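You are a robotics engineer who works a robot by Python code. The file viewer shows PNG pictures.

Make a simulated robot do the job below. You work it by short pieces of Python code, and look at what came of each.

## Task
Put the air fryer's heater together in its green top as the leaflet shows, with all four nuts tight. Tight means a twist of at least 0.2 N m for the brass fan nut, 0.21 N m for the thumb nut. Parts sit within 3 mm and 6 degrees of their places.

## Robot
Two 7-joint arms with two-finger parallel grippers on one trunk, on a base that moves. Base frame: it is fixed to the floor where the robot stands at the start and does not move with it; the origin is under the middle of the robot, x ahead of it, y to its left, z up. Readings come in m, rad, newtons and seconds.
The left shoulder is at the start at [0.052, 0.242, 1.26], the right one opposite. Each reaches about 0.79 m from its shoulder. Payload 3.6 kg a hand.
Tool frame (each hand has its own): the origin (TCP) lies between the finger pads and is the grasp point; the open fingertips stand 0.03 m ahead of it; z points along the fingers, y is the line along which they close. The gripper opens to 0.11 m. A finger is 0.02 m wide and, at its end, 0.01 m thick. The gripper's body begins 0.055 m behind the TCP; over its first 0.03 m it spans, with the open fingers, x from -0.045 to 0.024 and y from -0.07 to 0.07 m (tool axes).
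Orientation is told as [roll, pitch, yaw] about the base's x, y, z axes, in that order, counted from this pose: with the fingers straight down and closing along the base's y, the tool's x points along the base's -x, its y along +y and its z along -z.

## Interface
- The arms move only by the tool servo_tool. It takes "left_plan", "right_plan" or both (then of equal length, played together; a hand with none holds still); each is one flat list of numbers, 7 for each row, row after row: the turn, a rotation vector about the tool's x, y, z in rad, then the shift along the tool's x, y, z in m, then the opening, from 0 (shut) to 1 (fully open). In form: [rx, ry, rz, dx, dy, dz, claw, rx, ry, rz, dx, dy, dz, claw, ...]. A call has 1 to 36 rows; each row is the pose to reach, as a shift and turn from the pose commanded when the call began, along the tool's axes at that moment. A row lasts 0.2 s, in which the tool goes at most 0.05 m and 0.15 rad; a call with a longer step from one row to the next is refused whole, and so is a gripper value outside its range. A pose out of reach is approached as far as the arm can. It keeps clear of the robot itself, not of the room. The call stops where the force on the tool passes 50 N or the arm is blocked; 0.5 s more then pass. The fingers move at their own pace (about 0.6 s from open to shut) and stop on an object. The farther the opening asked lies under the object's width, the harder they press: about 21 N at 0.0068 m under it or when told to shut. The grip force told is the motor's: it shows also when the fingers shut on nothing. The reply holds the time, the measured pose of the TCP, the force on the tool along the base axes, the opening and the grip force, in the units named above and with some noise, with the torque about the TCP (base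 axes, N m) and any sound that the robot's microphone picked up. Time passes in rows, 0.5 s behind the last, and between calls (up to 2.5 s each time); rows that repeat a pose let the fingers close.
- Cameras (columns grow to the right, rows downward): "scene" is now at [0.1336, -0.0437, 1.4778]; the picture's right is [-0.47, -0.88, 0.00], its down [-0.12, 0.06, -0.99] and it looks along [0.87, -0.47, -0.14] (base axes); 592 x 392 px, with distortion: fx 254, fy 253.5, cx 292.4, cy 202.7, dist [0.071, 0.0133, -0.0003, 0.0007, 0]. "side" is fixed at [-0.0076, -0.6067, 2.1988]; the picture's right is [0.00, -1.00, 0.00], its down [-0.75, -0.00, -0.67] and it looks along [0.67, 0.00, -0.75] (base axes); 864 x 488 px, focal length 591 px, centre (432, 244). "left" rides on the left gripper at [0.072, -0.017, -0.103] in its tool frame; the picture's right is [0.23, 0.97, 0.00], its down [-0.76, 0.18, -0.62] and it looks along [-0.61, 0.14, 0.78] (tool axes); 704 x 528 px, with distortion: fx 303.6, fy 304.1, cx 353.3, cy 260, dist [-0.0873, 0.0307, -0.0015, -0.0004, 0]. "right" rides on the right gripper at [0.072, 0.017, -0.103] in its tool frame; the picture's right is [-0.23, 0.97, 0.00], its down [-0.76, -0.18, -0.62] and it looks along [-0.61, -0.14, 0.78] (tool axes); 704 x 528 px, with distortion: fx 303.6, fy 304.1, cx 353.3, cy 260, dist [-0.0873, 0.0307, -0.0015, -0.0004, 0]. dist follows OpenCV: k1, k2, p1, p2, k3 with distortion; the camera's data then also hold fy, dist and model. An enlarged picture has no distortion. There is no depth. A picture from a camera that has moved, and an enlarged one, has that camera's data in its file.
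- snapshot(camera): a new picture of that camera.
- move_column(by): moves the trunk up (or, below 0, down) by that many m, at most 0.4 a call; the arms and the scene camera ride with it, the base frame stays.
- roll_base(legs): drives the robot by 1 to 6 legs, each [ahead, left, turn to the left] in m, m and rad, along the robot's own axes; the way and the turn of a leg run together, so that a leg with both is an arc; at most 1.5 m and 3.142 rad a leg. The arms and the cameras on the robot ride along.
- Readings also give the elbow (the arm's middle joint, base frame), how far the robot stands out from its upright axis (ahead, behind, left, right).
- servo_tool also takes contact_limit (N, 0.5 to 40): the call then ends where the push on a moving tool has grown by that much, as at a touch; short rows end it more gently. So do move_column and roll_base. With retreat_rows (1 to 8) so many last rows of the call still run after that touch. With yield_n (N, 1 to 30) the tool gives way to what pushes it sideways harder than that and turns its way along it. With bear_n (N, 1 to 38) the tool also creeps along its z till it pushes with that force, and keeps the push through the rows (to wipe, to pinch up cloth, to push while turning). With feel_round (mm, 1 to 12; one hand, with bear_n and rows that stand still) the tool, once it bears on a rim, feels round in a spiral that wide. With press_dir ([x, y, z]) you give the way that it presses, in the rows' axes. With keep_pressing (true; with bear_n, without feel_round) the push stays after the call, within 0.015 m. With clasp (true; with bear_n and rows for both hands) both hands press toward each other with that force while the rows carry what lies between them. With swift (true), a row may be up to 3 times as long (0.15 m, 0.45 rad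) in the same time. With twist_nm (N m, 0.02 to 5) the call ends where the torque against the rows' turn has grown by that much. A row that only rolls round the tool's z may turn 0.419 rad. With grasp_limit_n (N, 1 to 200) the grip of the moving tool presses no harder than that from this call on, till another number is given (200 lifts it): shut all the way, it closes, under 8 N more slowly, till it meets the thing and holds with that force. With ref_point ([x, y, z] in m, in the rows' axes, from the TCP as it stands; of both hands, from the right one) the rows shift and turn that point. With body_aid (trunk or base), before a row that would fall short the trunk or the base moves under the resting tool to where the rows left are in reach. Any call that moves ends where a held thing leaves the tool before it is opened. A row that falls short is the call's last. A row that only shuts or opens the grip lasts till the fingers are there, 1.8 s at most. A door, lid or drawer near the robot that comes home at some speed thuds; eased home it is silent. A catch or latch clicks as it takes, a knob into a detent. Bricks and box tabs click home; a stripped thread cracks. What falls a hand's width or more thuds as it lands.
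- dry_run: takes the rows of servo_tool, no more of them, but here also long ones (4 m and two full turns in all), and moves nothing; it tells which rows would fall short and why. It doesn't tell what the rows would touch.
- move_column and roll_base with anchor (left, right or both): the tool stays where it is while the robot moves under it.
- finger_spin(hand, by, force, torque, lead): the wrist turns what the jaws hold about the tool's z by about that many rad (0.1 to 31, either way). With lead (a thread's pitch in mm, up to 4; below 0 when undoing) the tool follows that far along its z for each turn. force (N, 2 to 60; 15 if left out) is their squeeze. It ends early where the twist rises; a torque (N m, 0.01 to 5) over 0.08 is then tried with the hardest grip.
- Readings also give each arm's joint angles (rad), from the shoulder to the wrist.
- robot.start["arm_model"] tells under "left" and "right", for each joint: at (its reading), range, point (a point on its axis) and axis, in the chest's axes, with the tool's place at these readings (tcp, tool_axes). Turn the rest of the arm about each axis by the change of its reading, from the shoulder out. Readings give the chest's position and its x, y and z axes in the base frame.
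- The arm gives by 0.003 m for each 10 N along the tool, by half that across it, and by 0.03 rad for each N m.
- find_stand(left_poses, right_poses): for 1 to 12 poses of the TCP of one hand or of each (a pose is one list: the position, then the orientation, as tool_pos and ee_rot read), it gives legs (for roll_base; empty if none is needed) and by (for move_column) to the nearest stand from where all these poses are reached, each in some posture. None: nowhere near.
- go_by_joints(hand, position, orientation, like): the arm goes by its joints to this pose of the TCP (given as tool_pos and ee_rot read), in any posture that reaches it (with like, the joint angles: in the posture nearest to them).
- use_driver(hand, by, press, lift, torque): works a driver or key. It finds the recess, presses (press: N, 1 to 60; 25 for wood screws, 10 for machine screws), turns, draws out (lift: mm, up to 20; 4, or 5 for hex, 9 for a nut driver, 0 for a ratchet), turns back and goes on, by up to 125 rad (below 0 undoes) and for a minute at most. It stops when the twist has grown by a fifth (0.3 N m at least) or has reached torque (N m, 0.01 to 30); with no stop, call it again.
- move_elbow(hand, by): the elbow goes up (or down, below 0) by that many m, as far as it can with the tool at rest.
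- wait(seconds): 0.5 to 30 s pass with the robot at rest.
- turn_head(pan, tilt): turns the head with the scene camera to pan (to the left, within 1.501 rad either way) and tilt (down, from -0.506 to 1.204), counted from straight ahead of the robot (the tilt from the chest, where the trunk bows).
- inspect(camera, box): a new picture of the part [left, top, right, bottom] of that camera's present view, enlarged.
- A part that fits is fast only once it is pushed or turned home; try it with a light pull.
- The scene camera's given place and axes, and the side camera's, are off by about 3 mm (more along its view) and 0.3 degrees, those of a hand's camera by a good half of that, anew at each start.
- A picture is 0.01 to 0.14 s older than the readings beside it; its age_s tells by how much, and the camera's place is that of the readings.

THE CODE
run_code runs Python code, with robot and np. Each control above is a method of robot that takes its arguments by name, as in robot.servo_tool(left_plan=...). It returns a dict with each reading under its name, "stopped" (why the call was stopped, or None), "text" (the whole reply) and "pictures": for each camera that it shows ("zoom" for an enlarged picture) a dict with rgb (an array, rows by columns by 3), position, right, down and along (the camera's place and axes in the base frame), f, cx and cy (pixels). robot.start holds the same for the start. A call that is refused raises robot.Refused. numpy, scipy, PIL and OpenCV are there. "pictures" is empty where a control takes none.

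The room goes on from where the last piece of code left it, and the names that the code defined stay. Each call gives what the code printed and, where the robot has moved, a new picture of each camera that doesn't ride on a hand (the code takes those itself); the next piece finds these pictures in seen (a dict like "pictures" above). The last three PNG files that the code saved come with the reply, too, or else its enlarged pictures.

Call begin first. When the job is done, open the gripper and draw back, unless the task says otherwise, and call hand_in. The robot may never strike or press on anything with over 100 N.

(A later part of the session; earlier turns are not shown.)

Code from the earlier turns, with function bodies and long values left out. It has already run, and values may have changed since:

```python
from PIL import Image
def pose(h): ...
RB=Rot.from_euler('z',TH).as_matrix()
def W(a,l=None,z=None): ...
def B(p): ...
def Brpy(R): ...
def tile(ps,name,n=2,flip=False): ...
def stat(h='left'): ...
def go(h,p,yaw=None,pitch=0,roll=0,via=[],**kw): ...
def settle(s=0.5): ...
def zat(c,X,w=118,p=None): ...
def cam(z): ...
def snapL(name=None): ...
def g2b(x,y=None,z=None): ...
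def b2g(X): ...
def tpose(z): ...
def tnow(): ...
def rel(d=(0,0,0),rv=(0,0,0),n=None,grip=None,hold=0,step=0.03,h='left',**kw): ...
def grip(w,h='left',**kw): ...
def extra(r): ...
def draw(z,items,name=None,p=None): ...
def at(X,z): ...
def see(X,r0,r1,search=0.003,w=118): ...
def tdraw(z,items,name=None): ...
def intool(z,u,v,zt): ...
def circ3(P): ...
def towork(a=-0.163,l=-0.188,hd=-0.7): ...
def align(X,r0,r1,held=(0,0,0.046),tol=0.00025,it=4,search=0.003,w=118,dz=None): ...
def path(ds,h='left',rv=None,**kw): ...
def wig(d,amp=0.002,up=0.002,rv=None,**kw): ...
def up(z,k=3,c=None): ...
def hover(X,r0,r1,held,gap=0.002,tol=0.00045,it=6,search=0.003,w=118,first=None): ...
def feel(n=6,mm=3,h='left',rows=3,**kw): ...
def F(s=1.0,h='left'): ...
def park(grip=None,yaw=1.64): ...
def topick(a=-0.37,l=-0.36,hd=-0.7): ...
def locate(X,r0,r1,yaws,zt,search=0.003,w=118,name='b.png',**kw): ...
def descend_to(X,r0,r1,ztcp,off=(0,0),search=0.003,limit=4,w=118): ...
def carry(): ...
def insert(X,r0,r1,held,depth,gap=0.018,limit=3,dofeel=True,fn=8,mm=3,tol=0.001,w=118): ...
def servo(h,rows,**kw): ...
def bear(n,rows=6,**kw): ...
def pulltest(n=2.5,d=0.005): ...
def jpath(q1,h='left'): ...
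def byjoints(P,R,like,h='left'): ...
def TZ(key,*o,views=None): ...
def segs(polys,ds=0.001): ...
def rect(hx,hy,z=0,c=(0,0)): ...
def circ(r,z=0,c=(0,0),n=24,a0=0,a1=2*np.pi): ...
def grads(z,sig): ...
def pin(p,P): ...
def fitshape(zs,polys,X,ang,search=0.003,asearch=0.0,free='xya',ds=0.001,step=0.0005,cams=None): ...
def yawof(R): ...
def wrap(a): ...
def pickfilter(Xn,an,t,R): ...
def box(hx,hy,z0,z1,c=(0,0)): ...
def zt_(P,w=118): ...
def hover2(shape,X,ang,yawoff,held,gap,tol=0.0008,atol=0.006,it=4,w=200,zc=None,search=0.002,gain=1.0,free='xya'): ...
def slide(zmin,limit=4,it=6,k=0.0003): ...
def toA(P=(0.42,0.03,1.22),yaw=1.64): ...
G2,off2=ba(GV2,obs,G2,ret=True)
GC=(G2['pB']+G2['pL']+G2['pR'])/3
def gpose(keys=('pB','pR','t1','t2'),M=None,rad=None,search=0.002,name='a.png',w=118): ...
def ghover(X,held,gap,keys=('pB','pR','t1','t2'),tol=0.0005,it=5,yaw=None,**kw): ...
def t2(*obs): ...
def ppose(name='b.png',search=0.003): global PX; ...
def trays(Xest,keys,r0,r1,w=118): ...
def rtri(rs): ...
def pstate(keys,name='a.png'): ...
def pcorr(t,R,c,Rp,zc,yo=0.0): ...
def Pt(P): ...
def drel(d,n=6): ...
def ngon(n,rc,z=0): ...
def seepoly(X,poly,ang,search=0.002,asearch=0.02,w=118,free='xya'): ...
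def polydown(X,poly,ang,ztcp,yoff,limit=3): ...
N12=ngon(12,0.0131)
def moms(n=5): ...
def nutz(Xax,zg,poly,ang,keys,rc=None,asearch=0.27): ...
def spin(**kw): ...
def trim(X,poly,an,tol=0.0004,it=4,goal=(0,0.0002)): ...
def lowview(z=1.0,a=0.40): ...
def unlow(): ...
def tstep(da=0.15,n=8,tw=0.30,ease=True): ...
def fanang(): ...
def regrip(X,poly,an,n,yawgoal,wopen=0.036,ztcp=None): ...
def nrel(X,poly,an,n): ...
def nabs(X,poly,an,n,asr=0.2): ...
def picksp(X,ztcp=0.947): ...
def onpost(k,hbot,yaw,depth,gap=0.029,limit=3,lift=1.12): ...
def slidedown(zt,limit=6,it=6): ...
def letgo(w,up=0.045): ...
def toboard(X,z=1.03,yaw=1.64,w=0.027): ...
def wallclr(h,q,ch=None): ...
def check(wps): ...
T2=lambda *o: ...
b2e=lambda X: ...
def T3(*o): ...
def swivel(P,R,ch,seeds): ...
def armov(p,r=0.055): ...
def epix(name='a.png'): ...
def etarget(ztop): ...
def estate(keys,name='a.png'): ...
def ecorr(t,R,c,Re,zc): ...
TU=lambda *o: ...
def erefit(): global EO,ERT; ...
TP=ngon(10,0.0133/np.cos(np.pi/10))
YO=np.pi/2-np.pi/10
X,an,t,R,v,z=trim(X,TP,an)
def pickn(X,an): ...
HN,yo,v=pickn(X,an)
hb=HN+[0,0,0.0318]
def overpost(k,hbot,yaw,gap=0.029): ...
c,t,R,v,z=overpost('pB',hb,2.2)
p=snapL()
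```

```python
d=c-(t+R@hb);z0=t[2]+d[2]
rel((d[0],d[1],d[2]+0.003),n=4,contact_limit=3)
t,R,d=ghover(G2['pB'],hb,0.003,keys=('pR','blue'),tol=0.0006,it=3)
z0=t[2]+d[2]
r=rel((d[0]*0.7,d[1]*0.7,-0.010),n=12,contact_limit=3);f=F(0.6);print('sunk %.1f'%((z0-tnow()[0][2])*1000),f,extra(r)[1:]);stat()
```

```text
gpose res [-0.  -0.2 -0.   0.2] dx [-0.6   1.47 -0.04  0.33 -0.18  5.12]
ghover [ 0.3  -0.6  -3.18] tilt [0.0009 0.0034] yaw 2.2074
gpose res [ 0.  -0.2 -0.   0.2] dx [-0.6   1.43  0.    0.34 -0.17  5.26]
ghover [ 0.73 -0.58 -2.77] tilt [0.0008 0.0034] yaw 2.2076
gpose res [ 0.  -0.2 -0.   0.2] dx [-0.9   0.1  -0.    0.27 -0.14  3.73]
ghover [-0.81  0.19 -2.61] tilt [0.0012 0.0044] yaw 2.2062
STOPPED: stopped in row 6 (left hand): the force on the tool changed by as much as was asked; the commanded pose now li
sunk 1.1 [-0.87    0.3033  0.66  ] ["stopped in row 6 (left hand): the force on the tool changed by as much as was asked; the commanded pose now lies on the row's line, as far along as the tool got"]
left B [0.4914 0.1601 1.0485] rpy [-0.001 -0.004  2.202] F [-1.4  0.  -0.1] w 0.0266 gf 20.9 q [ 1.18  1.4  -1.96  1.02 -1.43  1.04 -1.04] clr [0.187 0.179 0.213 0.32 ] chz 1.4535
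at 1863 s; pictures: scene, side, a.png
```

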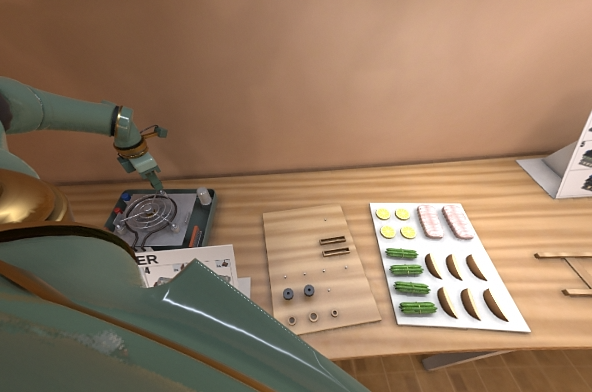

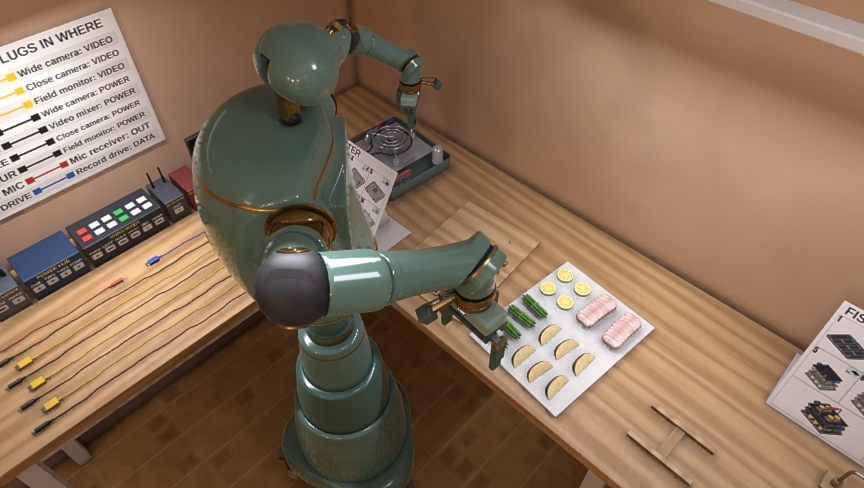

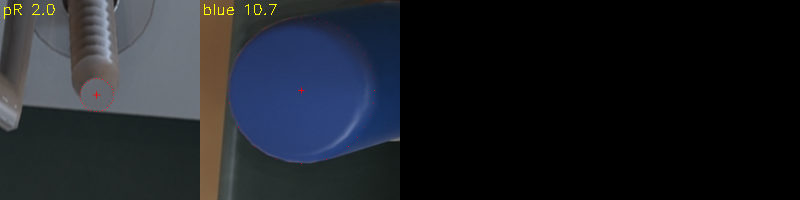

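```python
path([(-0.001,0.0002,0.001),(-0.001,0.0002,0.0005)])
r=rel((0,0,-0.008),n=10,contact_limit=4);f=F(0.6);print('sunk %.1f'%((z0-tnow()[0][2])*1000),f,tnow()[0]);stat()
p=snapL();z=zt_(hb);tile([p,z],'a.png',2)
```

```text
STOPPED: stopped in row 9 (left hand): the force on the tool changed by as much as was asked; the commanded pose now li
sunk 6.4 [-0.708   1.7848 -0.7   ] [0.4894 0.1608 1.043 ]
left B [0.4883 0.1612 1.0431] rpy [-0.003 -0.004  2.202] F [-1.2  1.9 -1.4] w 0.0266 gf 21.5 q [ 1.16  1.39 -1.96  1.01 -1.41  1.02 -1.04] clr [0.185 0.176 0.211 0.32 ] chz 1.4535
at 1867 s; pictures: scene, side, a.png
```

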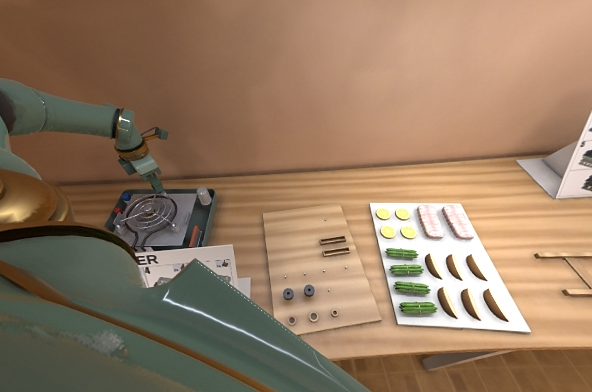

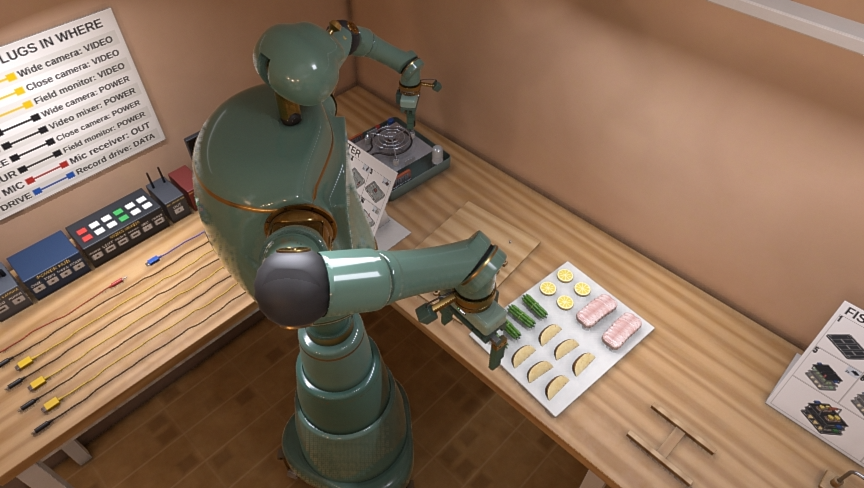

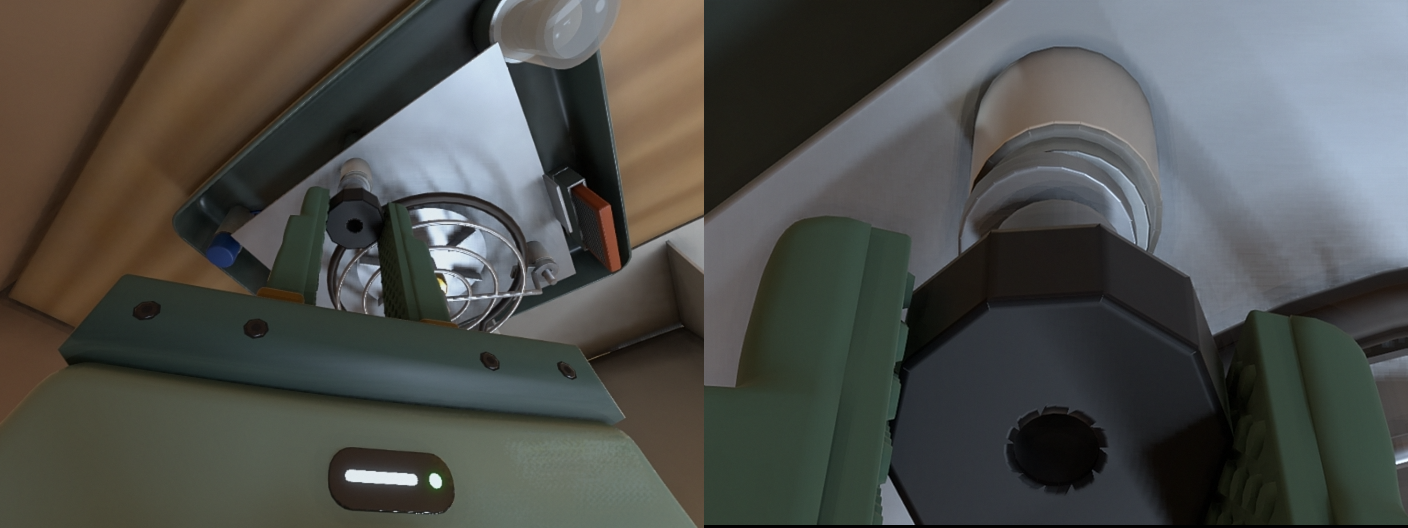

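```python
m0=moms(3)
rel((-0.0002,0.0004,0))
r,m=tstep(0.63,6,0.1)
zb=tnow()[0][2]
r=rel((0,0,0.003),n=6,contact_limit=2.5);print(F(0.6),tnow()[0][2]-zb);stat()
```

```text
yaw 1.577 turned 0.625 twist 0.043 -0.007 0.033 [1.3 1.3 1.4] w 0.0266 []
STOPPED: stopped in row 3 (left hand): the force on the tool changed by as much as was asked; the commanded pose now li
[ 2.3951  1.0968 -0.96  ] -1.1868371253553889e-05
left B [0.4883 0.1612 1.043 ] rpy [-0.002 -0.007  1.577] F [ 2.6  1.5 -1.3] w 0.0266 gf 21.1 q [ 1.13  1.4  -1.92  1.02 -1.44  1.02 -1.65] clr [0.185 0.176 0.211 0.276] chz 1.4538
at 1873 s; pictures: scene, side
```

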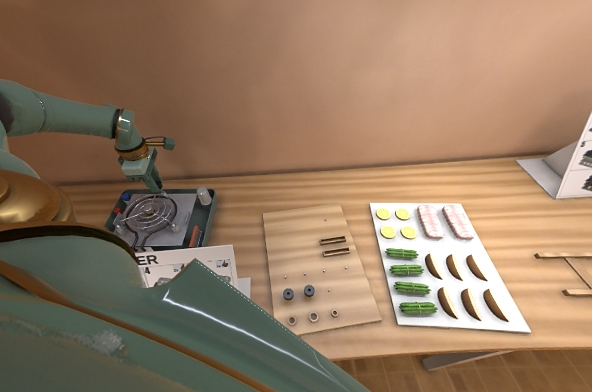

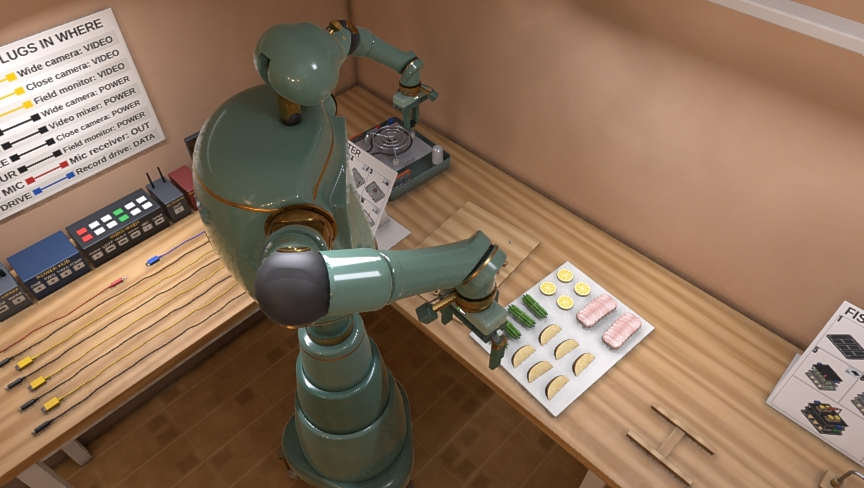

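```python
t,R=tnow();X=t+R@HN;an=Brpy(pose('left')[1])[2]+yo
grip(0.036);settle(0.5);rel((0,0,0.003))
X,an,t,R,v,z=regrip(X,TP,an,10,2.2)
print(X,an,t)
r=spin(by=12.0,force=15,torque=0.07,lead=1.0)
p=snapL();z=zat('left',X,118,cam(p));tile([v,z],'a.png',2)
```

```text
trim [-1.07  0.08 21.04] [-0.0047  0.0051]
trim [-0.84 -0.03 20.12] [ 0.0041 -0.0027]
trim [ 0.59  0.32 19.7 ] [-0.0063 -0.002 ]
[0.4893 0.1603 1.0265] 0.2955716174743593 [0.4893 0.1611 1.0462]
fingers rolled: 12.008
strokes: 6
left B [0.4884 0.1602 1.0447] rpy [-0.005 -0.011  2.765] F [ 0.4  0.1 -0.2] w 0.0419 gf 0.1 q [ 0.59  1.4  -1.2   1.01 -1.67  1.16 -0.47] clr [0.167 0.16  0.212 0.347] chz 1.4539
at 1926 s; pictures: scene, side, a.png
```

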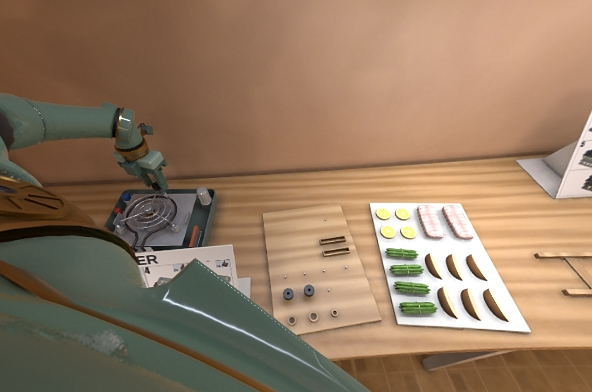

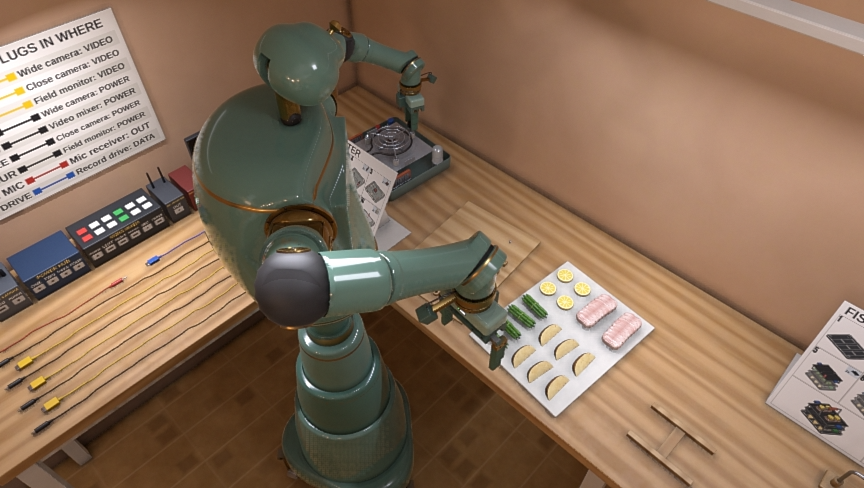

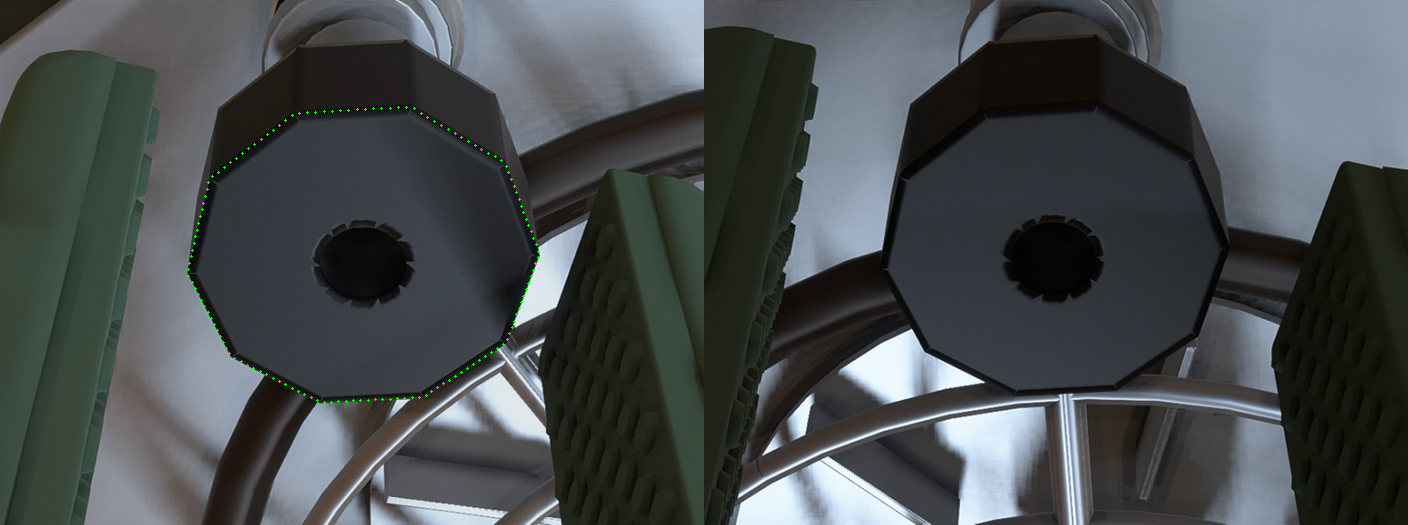

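```python
def nfit(X,an=None,asr=0.31,free='xya'):
    settle(0.5);z=zat('left',X,118)
    if an is None: an=Brpy(pose('left')[1])[2]+yo
    Xn,a2,vis=fitshape(z,TP,X,an,search=0.0015,asearch=asr,free=free,ds=0.001,step=0.00075);return Xn,a2,vis[0]
X=X-[0,0,0.0019]
Xz,an,v=nfit(X,free='xyza');print(Xz,an)
X,an,t,R,v,z=regrip(X,TP,an,10,2.2);print(X,t)
r=spin(by=12.0,force=15,torque=0.07,lead=1.0)
p=snapL();z=zat('left',X,118,cam(p));tile([v,z],'a.png',2)
```

```text
[0.4896 0.1606 1.0259] 1.4991639446797294
trim [-0.41  0.35 19.57] [-0.002   0.0085]
trim [-0.13  0.31 19.76] [0.0047 0.0003]
[0.4893 0.1608 1.0246] [0.4896 0.1608 1.0444]
fingers rolled: 11.572
strokes: 7
stopped: the twist at the wrist rose to the torque asked for
left B [0.4889 0.1601 1.0413] rpy [-0.001  0.001 -2.428] F [ 0.4 -0.3 -0.8] w 0.0421 gf 0.0 q [ 0.41  1.37 -0.95  1.   -1.75  1.18  0.6 ] clr [0.157 0.151 0.213 0.334] chz 1.4539
at 1983 s; pictures: scene, side, a.png
```

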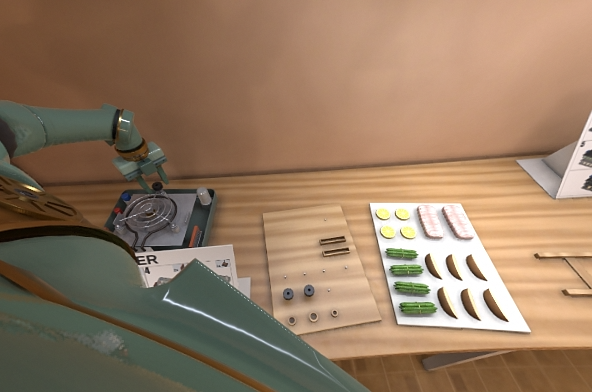

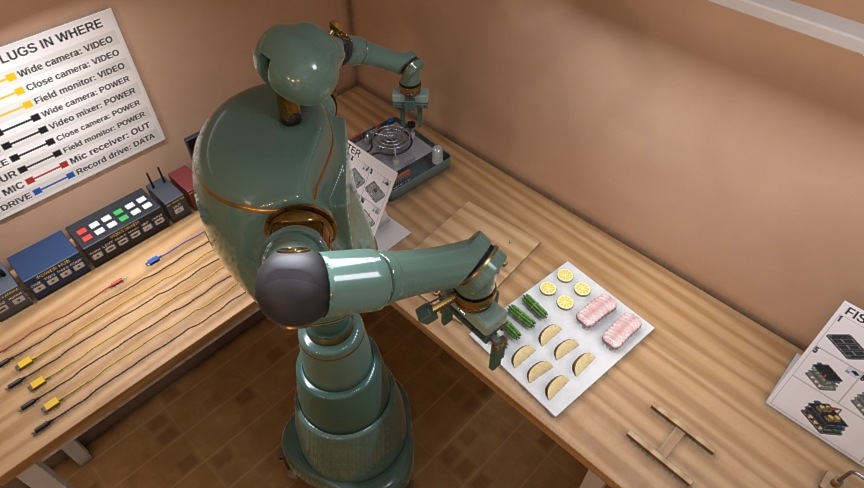

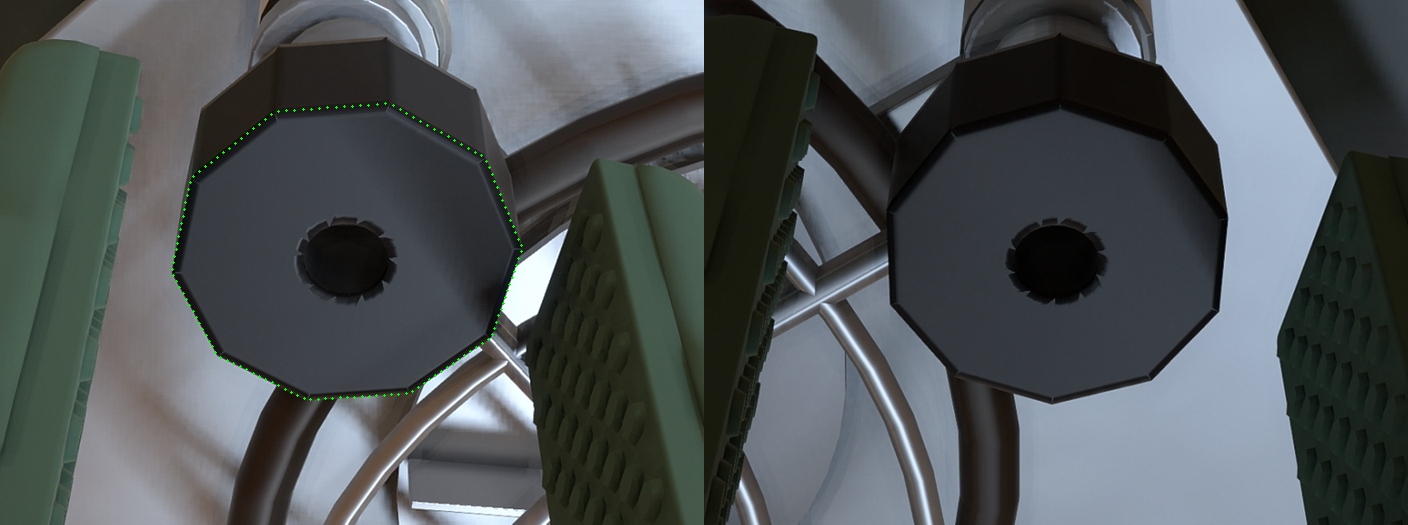

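```python
rel((0,0,0.002))
X=at(X,1.0236)
Xz,an,v=nfit(X,free='xyza');print(Xz,an)
X,an,t,R,v,z=regrip(X,TP,an,10,2.3);print(X,t,an)
m0=moms(4);grip(0);settle(0.5);print(F(0.5),moms(2)-m0);stat()
for i in range(6):
    r,m=tstep(0.2,6,0.3)
an1=nabs(X,TP,an-1.15,10);print('nut turned',an-an1)
```

```text
[0.4894 0.16   1.0235] -3.4772311241745912
trim [ 0.28  0.7  20.05] [ 0.0017 -0.0006]
trim [-0.88 -0.09 19.93] [ 0.0011 -0.0007]
trim [-0.24  0.03 21.17] [ 0.0018 -0.0005]
[0.49   0.1607 1.0236] [0.4902 0.1605 1.0448] -3.480248995994165
[2.5108 0.9032 1.71  ] [-0.0197 -0.088   0.035 ]
left B [0.4897 0.1611 1.0451] rpy [-0.002  0.     2.179] F [ 2.5 -0.8  1.2] w 0.0268 gf 20.9 q [ 0.42  1.39 -0.98  1.02 -1.73  1.17 -1.06] clr [0.161 0.154 0.212 0.318] chz 1.4539
yaw 1.981 turned 0.198 twist 0.040 0.060 -0.025 [ 0.  -0.   1.2] w 0.0268 []
yaw 1.781 turned 0.200 twist 0.080 0.020 0.030 [-0.2  2.1 -0.2] w 0.0268 []
yaw 1.580 turned 0.199 twist 0.110 0.040 0.005 [-0.2  0.1  0.9] w 0.0268 []
yaw 1.381 turned 0.199 twist 0.050 0.050 0.005 [-0.7  0.4  1.3] w 0.0268 []
yaw 1.179 turned 0.202 twist 0.130 0.030 -0.025 [2.6 0.  0.1] w 0.0268 []
yaw 0.980 turned 0.199 twist 0.120 0.020 0.045 [ 2.1 -0.2  1.2] w 0.0268 []
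nut turned 1.151182712438632
at 2015 s; pictures: scene, side, 3594_zoom.png, 3598_zoom.png, 3636_zoom.png
```

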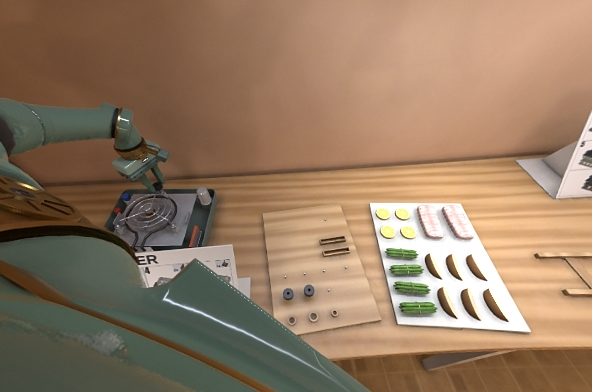

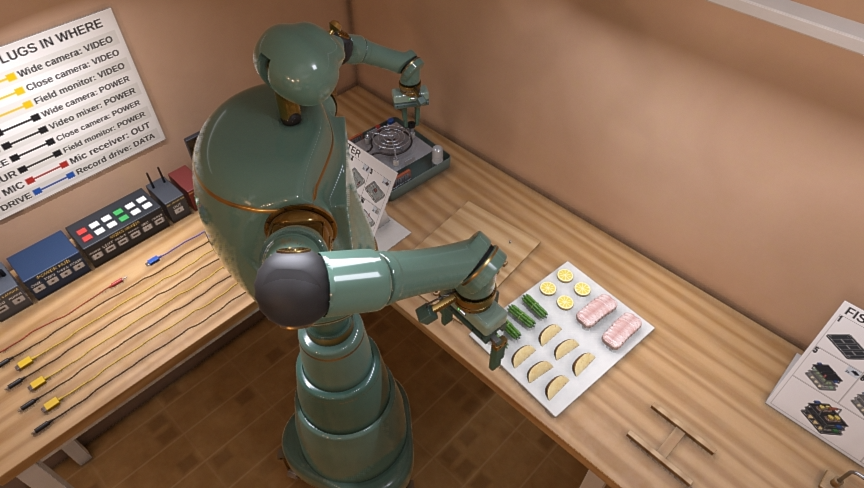

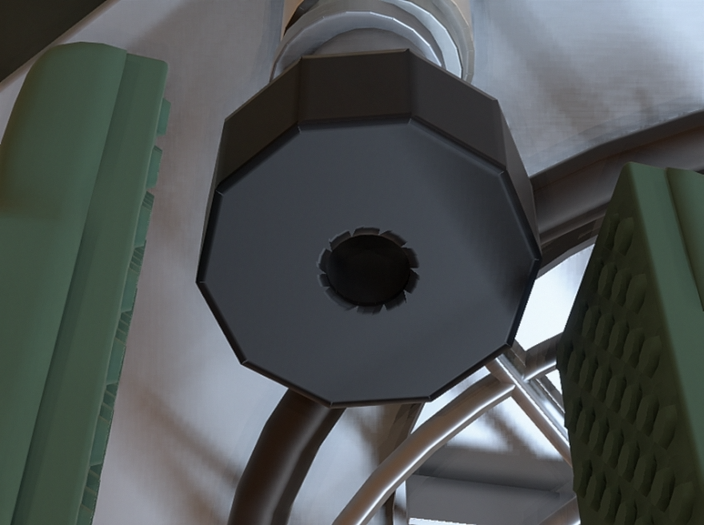

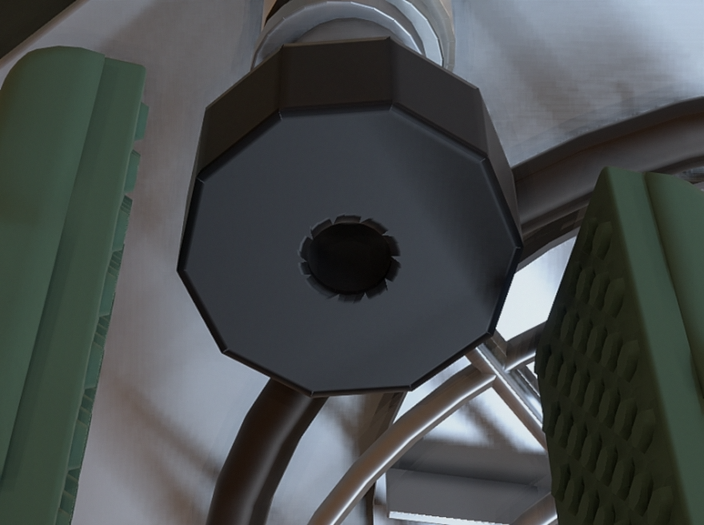

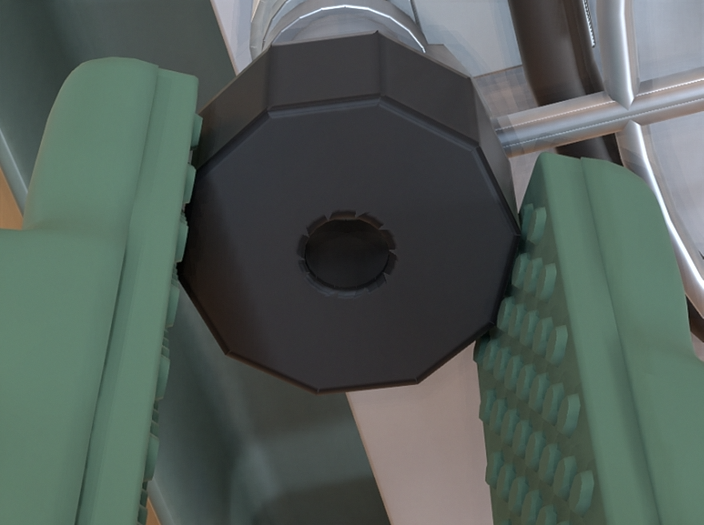

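```python
an=an1
def stroke(X,an,n=8,da=0.2,rows=4,yaw=2.6,depth=0.0195):
    global m0
    grip(0.036);settle(0.5)
    t=tnow()[0];dz=X[2]+depth-t[2]
    if abs(dz)>0.0008: rel((0,0,dz),n=2,contact_limit=3)
    X,an,t,R,v,z=regrip(X,TP,an,10,yaw)
    m0=moms(4);grip(0);f=F(0.5);print('grip',f.round(1),t)
    tot=0;a0=an
    for i in range(n):
        r,m=tstep(da,rows,0.32);a2=nabs(X,TP,an-da*0.6,10,asr=0.14);print('     nut %.3f'%(an-a2));an=a2
        if r['stopped']: break
    print('nut turned',a0-an)
    return X,an
X,an=stroke(X,an)
p=snapL();z=zat('left',X,118,cam(p));tile([p,z],'a.png',2)
```

```text
trim [-1.65  0.68 21.14] [0.0005 0.0007]
trim [ 0.86  0.52 19.3 ] [0.0008 0.0014]
trim [ 0.42  0.68 19.3 ] [0.0007 0.0015]
grip [-1.4 -1.3  0. ] [0.4892 0.1613 1.0429]
yaw 2.708 turned 0.201 twist 0.125 0.065 0.080 [-1.9 -0.6 -0.4] w 0.0269 []
     nut 0.215
yaw 2.510 turned 0.198 twist 0.125 0.075 0.070 [-1.6 -0.2 -0.2] w 0.0269 []
     nut 0.194
yaw 2.309 turned 0.201 twist 0.185 0.105 0.075 [-2.  -0.4  0.4] w 0.0269 []
     nut 0.205
yaw 2.108 turned 0.201 twist 0.165 0.065 0.075 [-0.7  1.8  0. ] w 0.0269 []
     nut 0.203
yaw 1.909 turned 0.199 twist 0.145 0.085 0.050 [-1.2  0.4 -0. ] w 0.0269 []
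     nut 0.179
yaw 1.709 turned 0.200 twist 0.155 0.085 0.090 [-1.5  2.7 -0.2] w 0.0269 []
     nut 0.209
yaw 1.511 turned 0.198 twist 0.145 0.045 0.080 [ 2.3 -0.5 -0.4] w 0.0269 []
     nut 0.199
yaw 1.318 turned 0.193 twist 0.265 0.215 0.245 [ 2.6 -0.6  0.2] w 0.027 []
     nut 0.157
nut turned 1.5617510978045237
at 2052 s; pictures: scene, side, a.png
```

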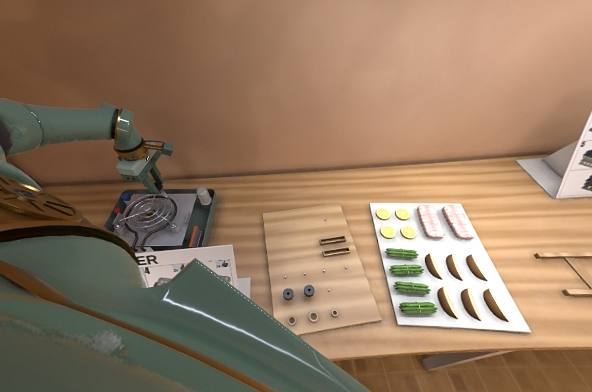

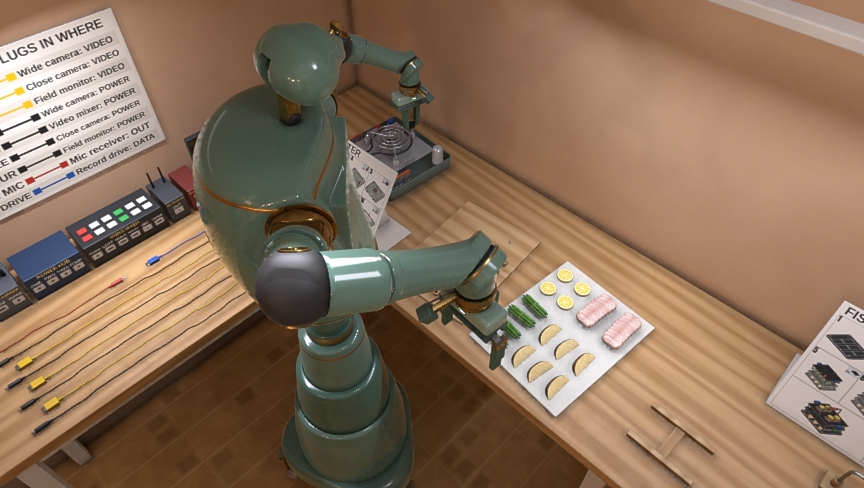

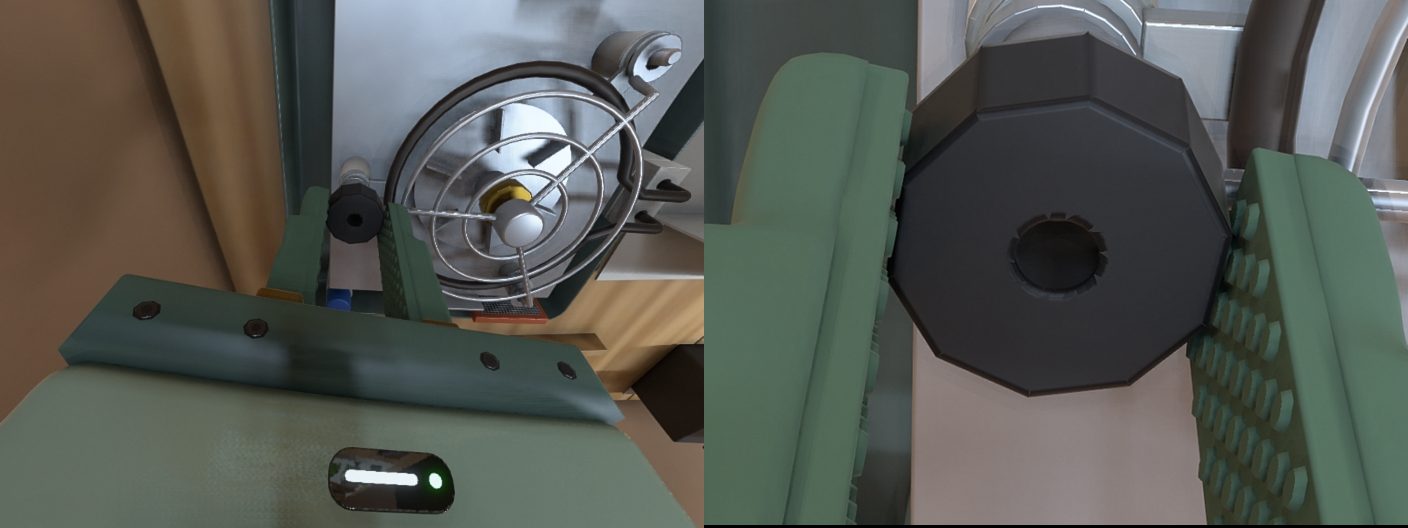

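```python
print(moms(4)-m0)
for i in range(3):
    r,m=tstep(0.04,4,0.32,ease=False);a2=nabs(X,TP,an-0.02,10,asr=0.05);print('     nut %.3f'%(an-a2));an=a2
    mm=(moms(4)-m0)[2];print('static',mm)
    if mm>0.28 or r['stopped']: break
```

```text
[0.0302 0.0046 0.25  ]
yaw 1.273 turned 0.044 twist 0.215 0.225 0.195 [1.9 2.4 0. ] w 0.027 []
     nut -0.006
static 0.20750000000000002
yaw 1.231 turned 0.042 twist 0.215 0.205 0.190 [-1.3  0.   0.1] w 0.0271 []
     nut -0.002
static 0.2
yaw 1.195 turned 0.036 twist 0.145 0.145 0.145 [ 1.9 -0.1  1. ] w 0.0271 []
     nut 0.006
static 0.1625
at 2068 s; pictures: scene, side, 3725_zoom.png, 3735_zoom.png, 3745_zoom.png
```

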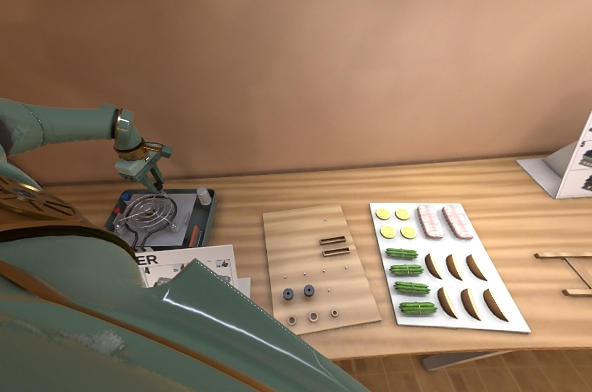

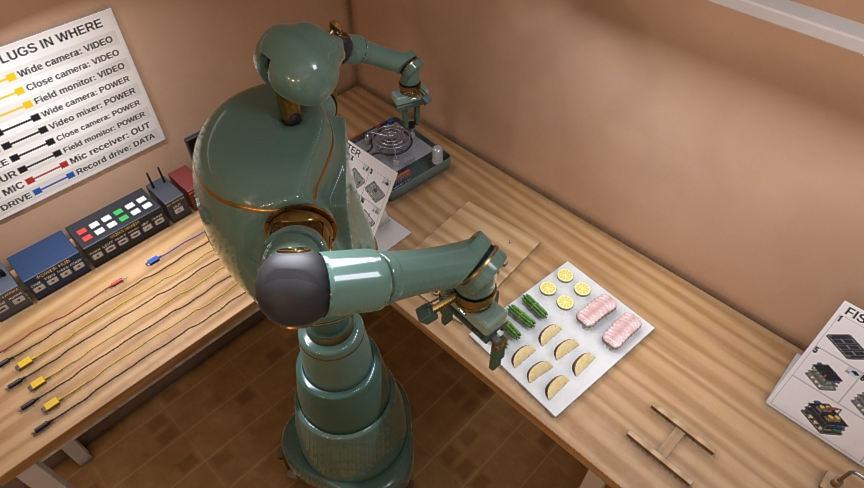

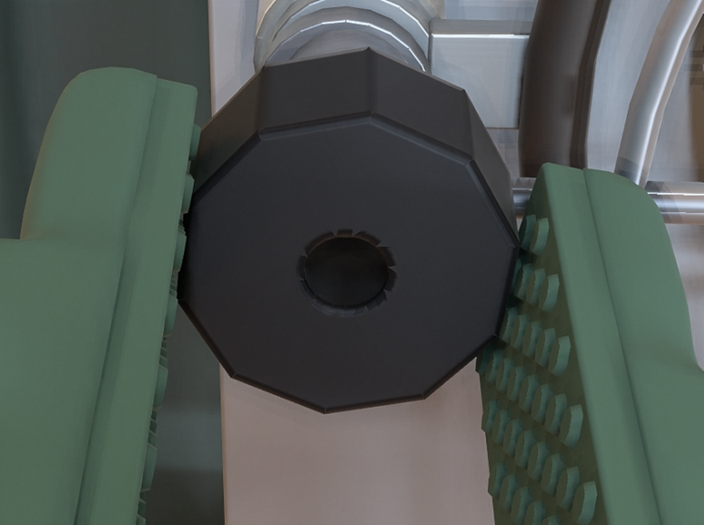

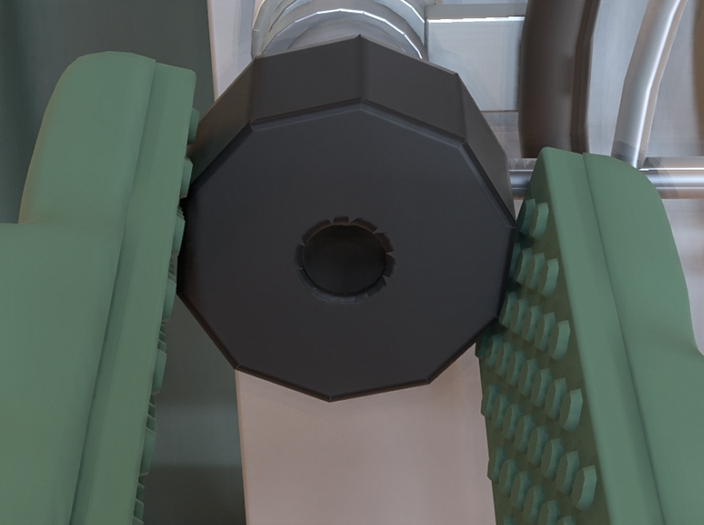

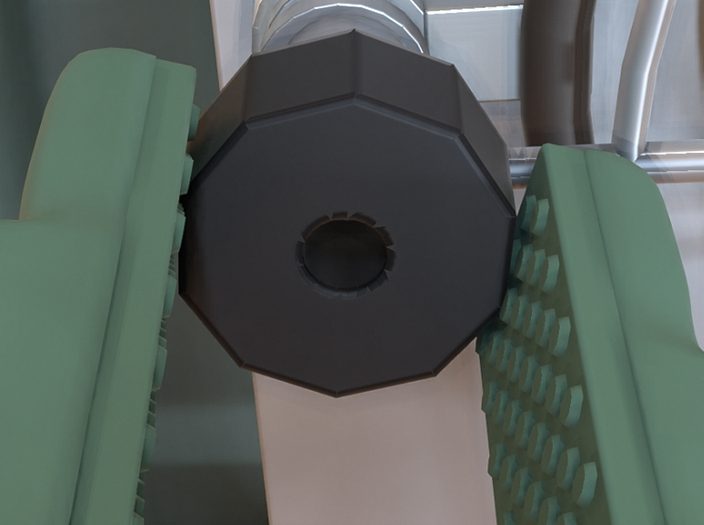

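```python
NUT={'pB':dict(X=X.copy(),an=an)}
letgo(0.036,up=0.07)
go('left',(0.42,0.0,1.16),np.pi/2,via=[(W(0.47,0.15,1.14),None)])
lowview(0.985,a=0.45)
p=snapL();Image.fromarray(p['rgb']).save('a.png')
zs=[zat('left',at(G2['pB'],1.0),70,cam(p)),zat('left',at(GC,0.99),70,cam(p))];tile([z for z in zs if z is not None],'b.png',2,flip=True)
ZLOW=zs
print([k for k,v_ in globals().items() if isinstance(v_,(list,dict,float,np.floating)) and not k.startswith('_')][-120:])
```

```text
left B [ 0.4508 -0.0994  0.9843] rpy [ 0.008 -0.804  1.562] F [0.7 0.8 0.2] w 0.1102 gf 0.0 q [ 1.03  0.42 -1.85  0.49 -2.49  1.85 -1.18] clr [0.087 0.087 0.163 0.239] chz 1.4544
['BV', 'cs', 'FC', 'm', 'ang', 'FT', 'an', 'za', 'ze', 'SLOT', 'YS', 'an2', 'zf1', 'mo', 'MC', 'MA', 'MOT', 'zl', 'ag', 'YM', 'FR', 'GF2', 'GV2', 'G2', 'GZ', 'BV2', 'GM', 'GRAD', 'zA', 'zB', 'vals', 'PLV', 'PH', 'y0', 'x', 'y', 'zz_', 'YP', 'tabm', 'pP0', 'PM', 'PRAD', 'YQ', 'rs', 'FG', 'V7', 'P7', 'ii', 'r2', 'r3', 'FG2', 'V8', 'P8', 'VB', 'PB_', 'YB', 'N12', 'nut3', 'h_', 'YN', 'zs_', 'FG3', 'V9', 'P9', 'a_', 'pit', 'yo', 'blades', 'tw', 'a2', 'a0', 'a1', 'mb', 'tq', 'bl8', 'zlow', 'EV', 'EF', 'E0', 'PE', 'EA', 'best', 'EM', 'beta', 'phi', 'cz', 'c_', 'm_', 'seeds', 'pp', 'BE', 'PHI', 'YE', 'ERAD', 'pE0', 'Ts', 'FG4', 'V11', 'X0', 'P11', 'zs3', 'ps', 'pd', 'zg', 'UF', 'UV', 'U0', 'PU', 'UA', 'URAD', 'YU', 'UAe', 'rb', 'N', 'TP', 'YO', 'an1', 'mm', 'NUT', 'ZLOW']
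at 2076 s; pictures: scene, side, a.png, b.png
```

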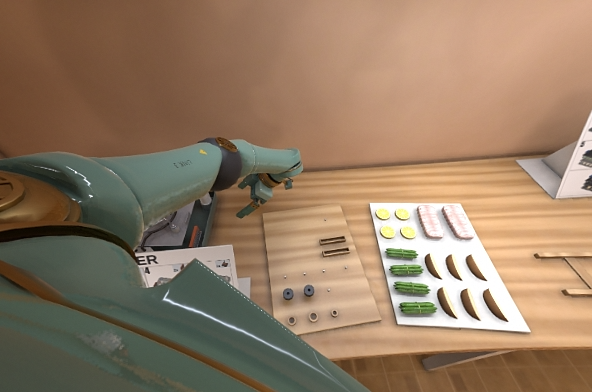

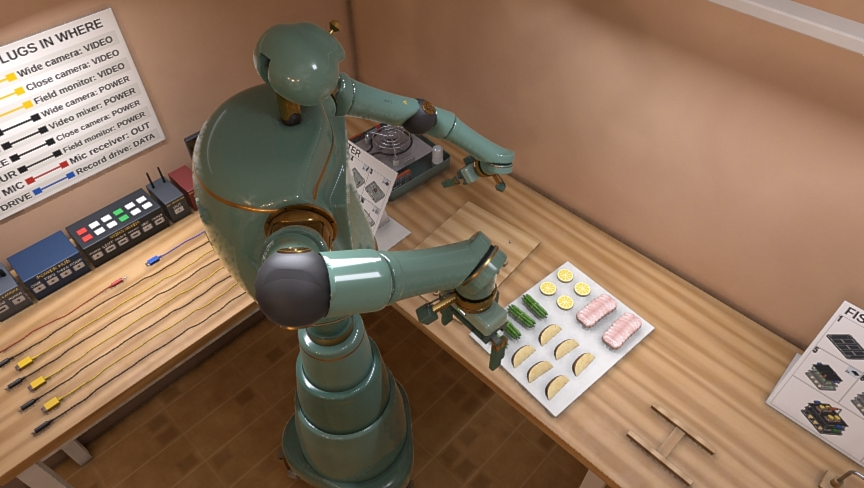

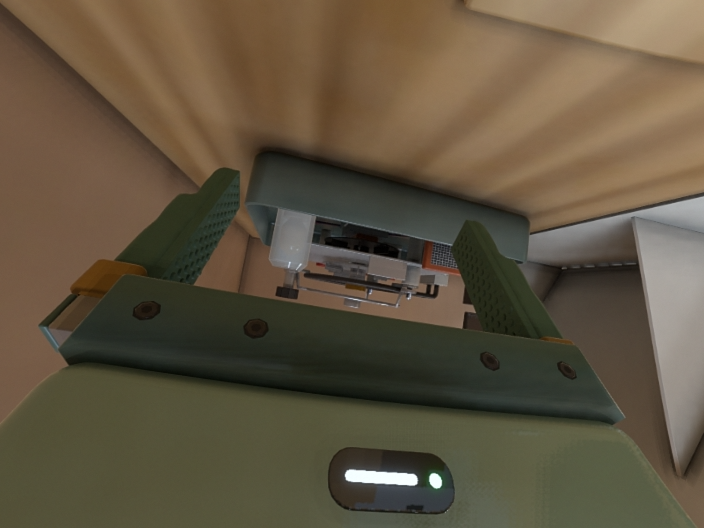

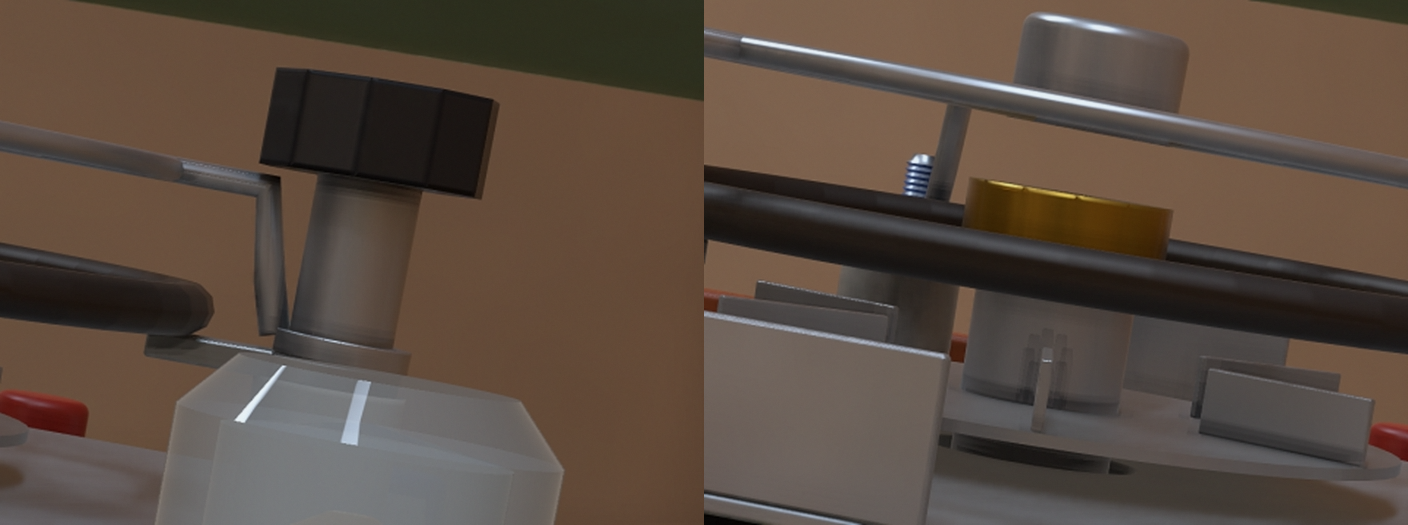

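```python
for k in ['tw','tq','a0','a1','mb','bl8','blades','pit','YN','h_','nut3','YB']:
    v_=globals().get(k);print(k,str(v_)[:400])
print(np.round(N12[0][:3],4),len(N12[0]))
import glob,os
fs=sorted(glob.glob('*'),key=os.path.getmtime);print(len(fs),[f for f in fs if not f[0].isdigit()][-60:])
unlow();stat()
```

```text
tw 0.21
tq 0.2
a0 -0.13235234573796945
a1 -0.2423172563903921
mb 0.08249999999999999
bl8 [[(np.float64(0.023916748723471767), np.float64(-0.0019972807760331533), 0), (np.float64(0.049826559840566186), np.float64(-0.0041610016167357355), 0), (np.float64(0.049826559840566186), np.float64(-0.0041610016167357355), -0.007)], [(np.float64(0.018323985986968164), np.float64(0.015499404425635016), 0), (np.float64(0.03817497080618368), np.float64(0.03229042588673962), 0), (np.float64(0.03817497
blades [[(np.float64(0.024), np.float64(0.0), 0), (np.float64(0.047), np.float64(0.0), 0)], [(np.float64(0.012000000000000004), np.float64(0.020784609690826527), 0), (np.float64(0.023500000000000007), np.float64(0.04070319397786861), 0)], [(np.float64(-0.011999999999999995), np.float64(0.02078460969082653), 0), (np.float64(-0.02349999999999999), np.float64(0.04070319397786862), 0)], [(np.float64(-0.024),
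pit -0.2
YN 3.0
h_ 0.9555
nut3 [[(np.float64(0.0131), np.float64(0.0), 0), (np.float64(0.011344932789576148), np.float64(0.006549999999999999), 0), (np.float64(0.006550000000000002), np.float64(0.011344932789576146), 0), (np.float64(8.021436534415164e-19), np.float64(0.0131), 0), (np.float64(-0.006549999999999998), np.float64(0.011344932789576148), 0), (np.float64(-0.011344932789576148), np.float64(0.006549999999999999), 0), (n
YB 1.8525957145940457
[[0.0131 0.     0.    ]
 [0.0113 0.0066 0.    ]
 [0.0066 0.0113 0.    ]] 13
6 ['now.json', 'printed.txt', 'c.png', 'a.png', 'b.png', 'pics']
left B [ 0.3993 -0.      1.1492] rpy [-0.003 -0.002  1.573] F [-0.2  0.4 -0.8] w 0.0357 gf 0.0 q [ 1.38  1.59 -1.74  1.87 -2.1   1.44 -0.98] clr [0.209 0.196 0.142 0.2  ] chz 1.4519
at 2079 s; pictures: scene, side
```

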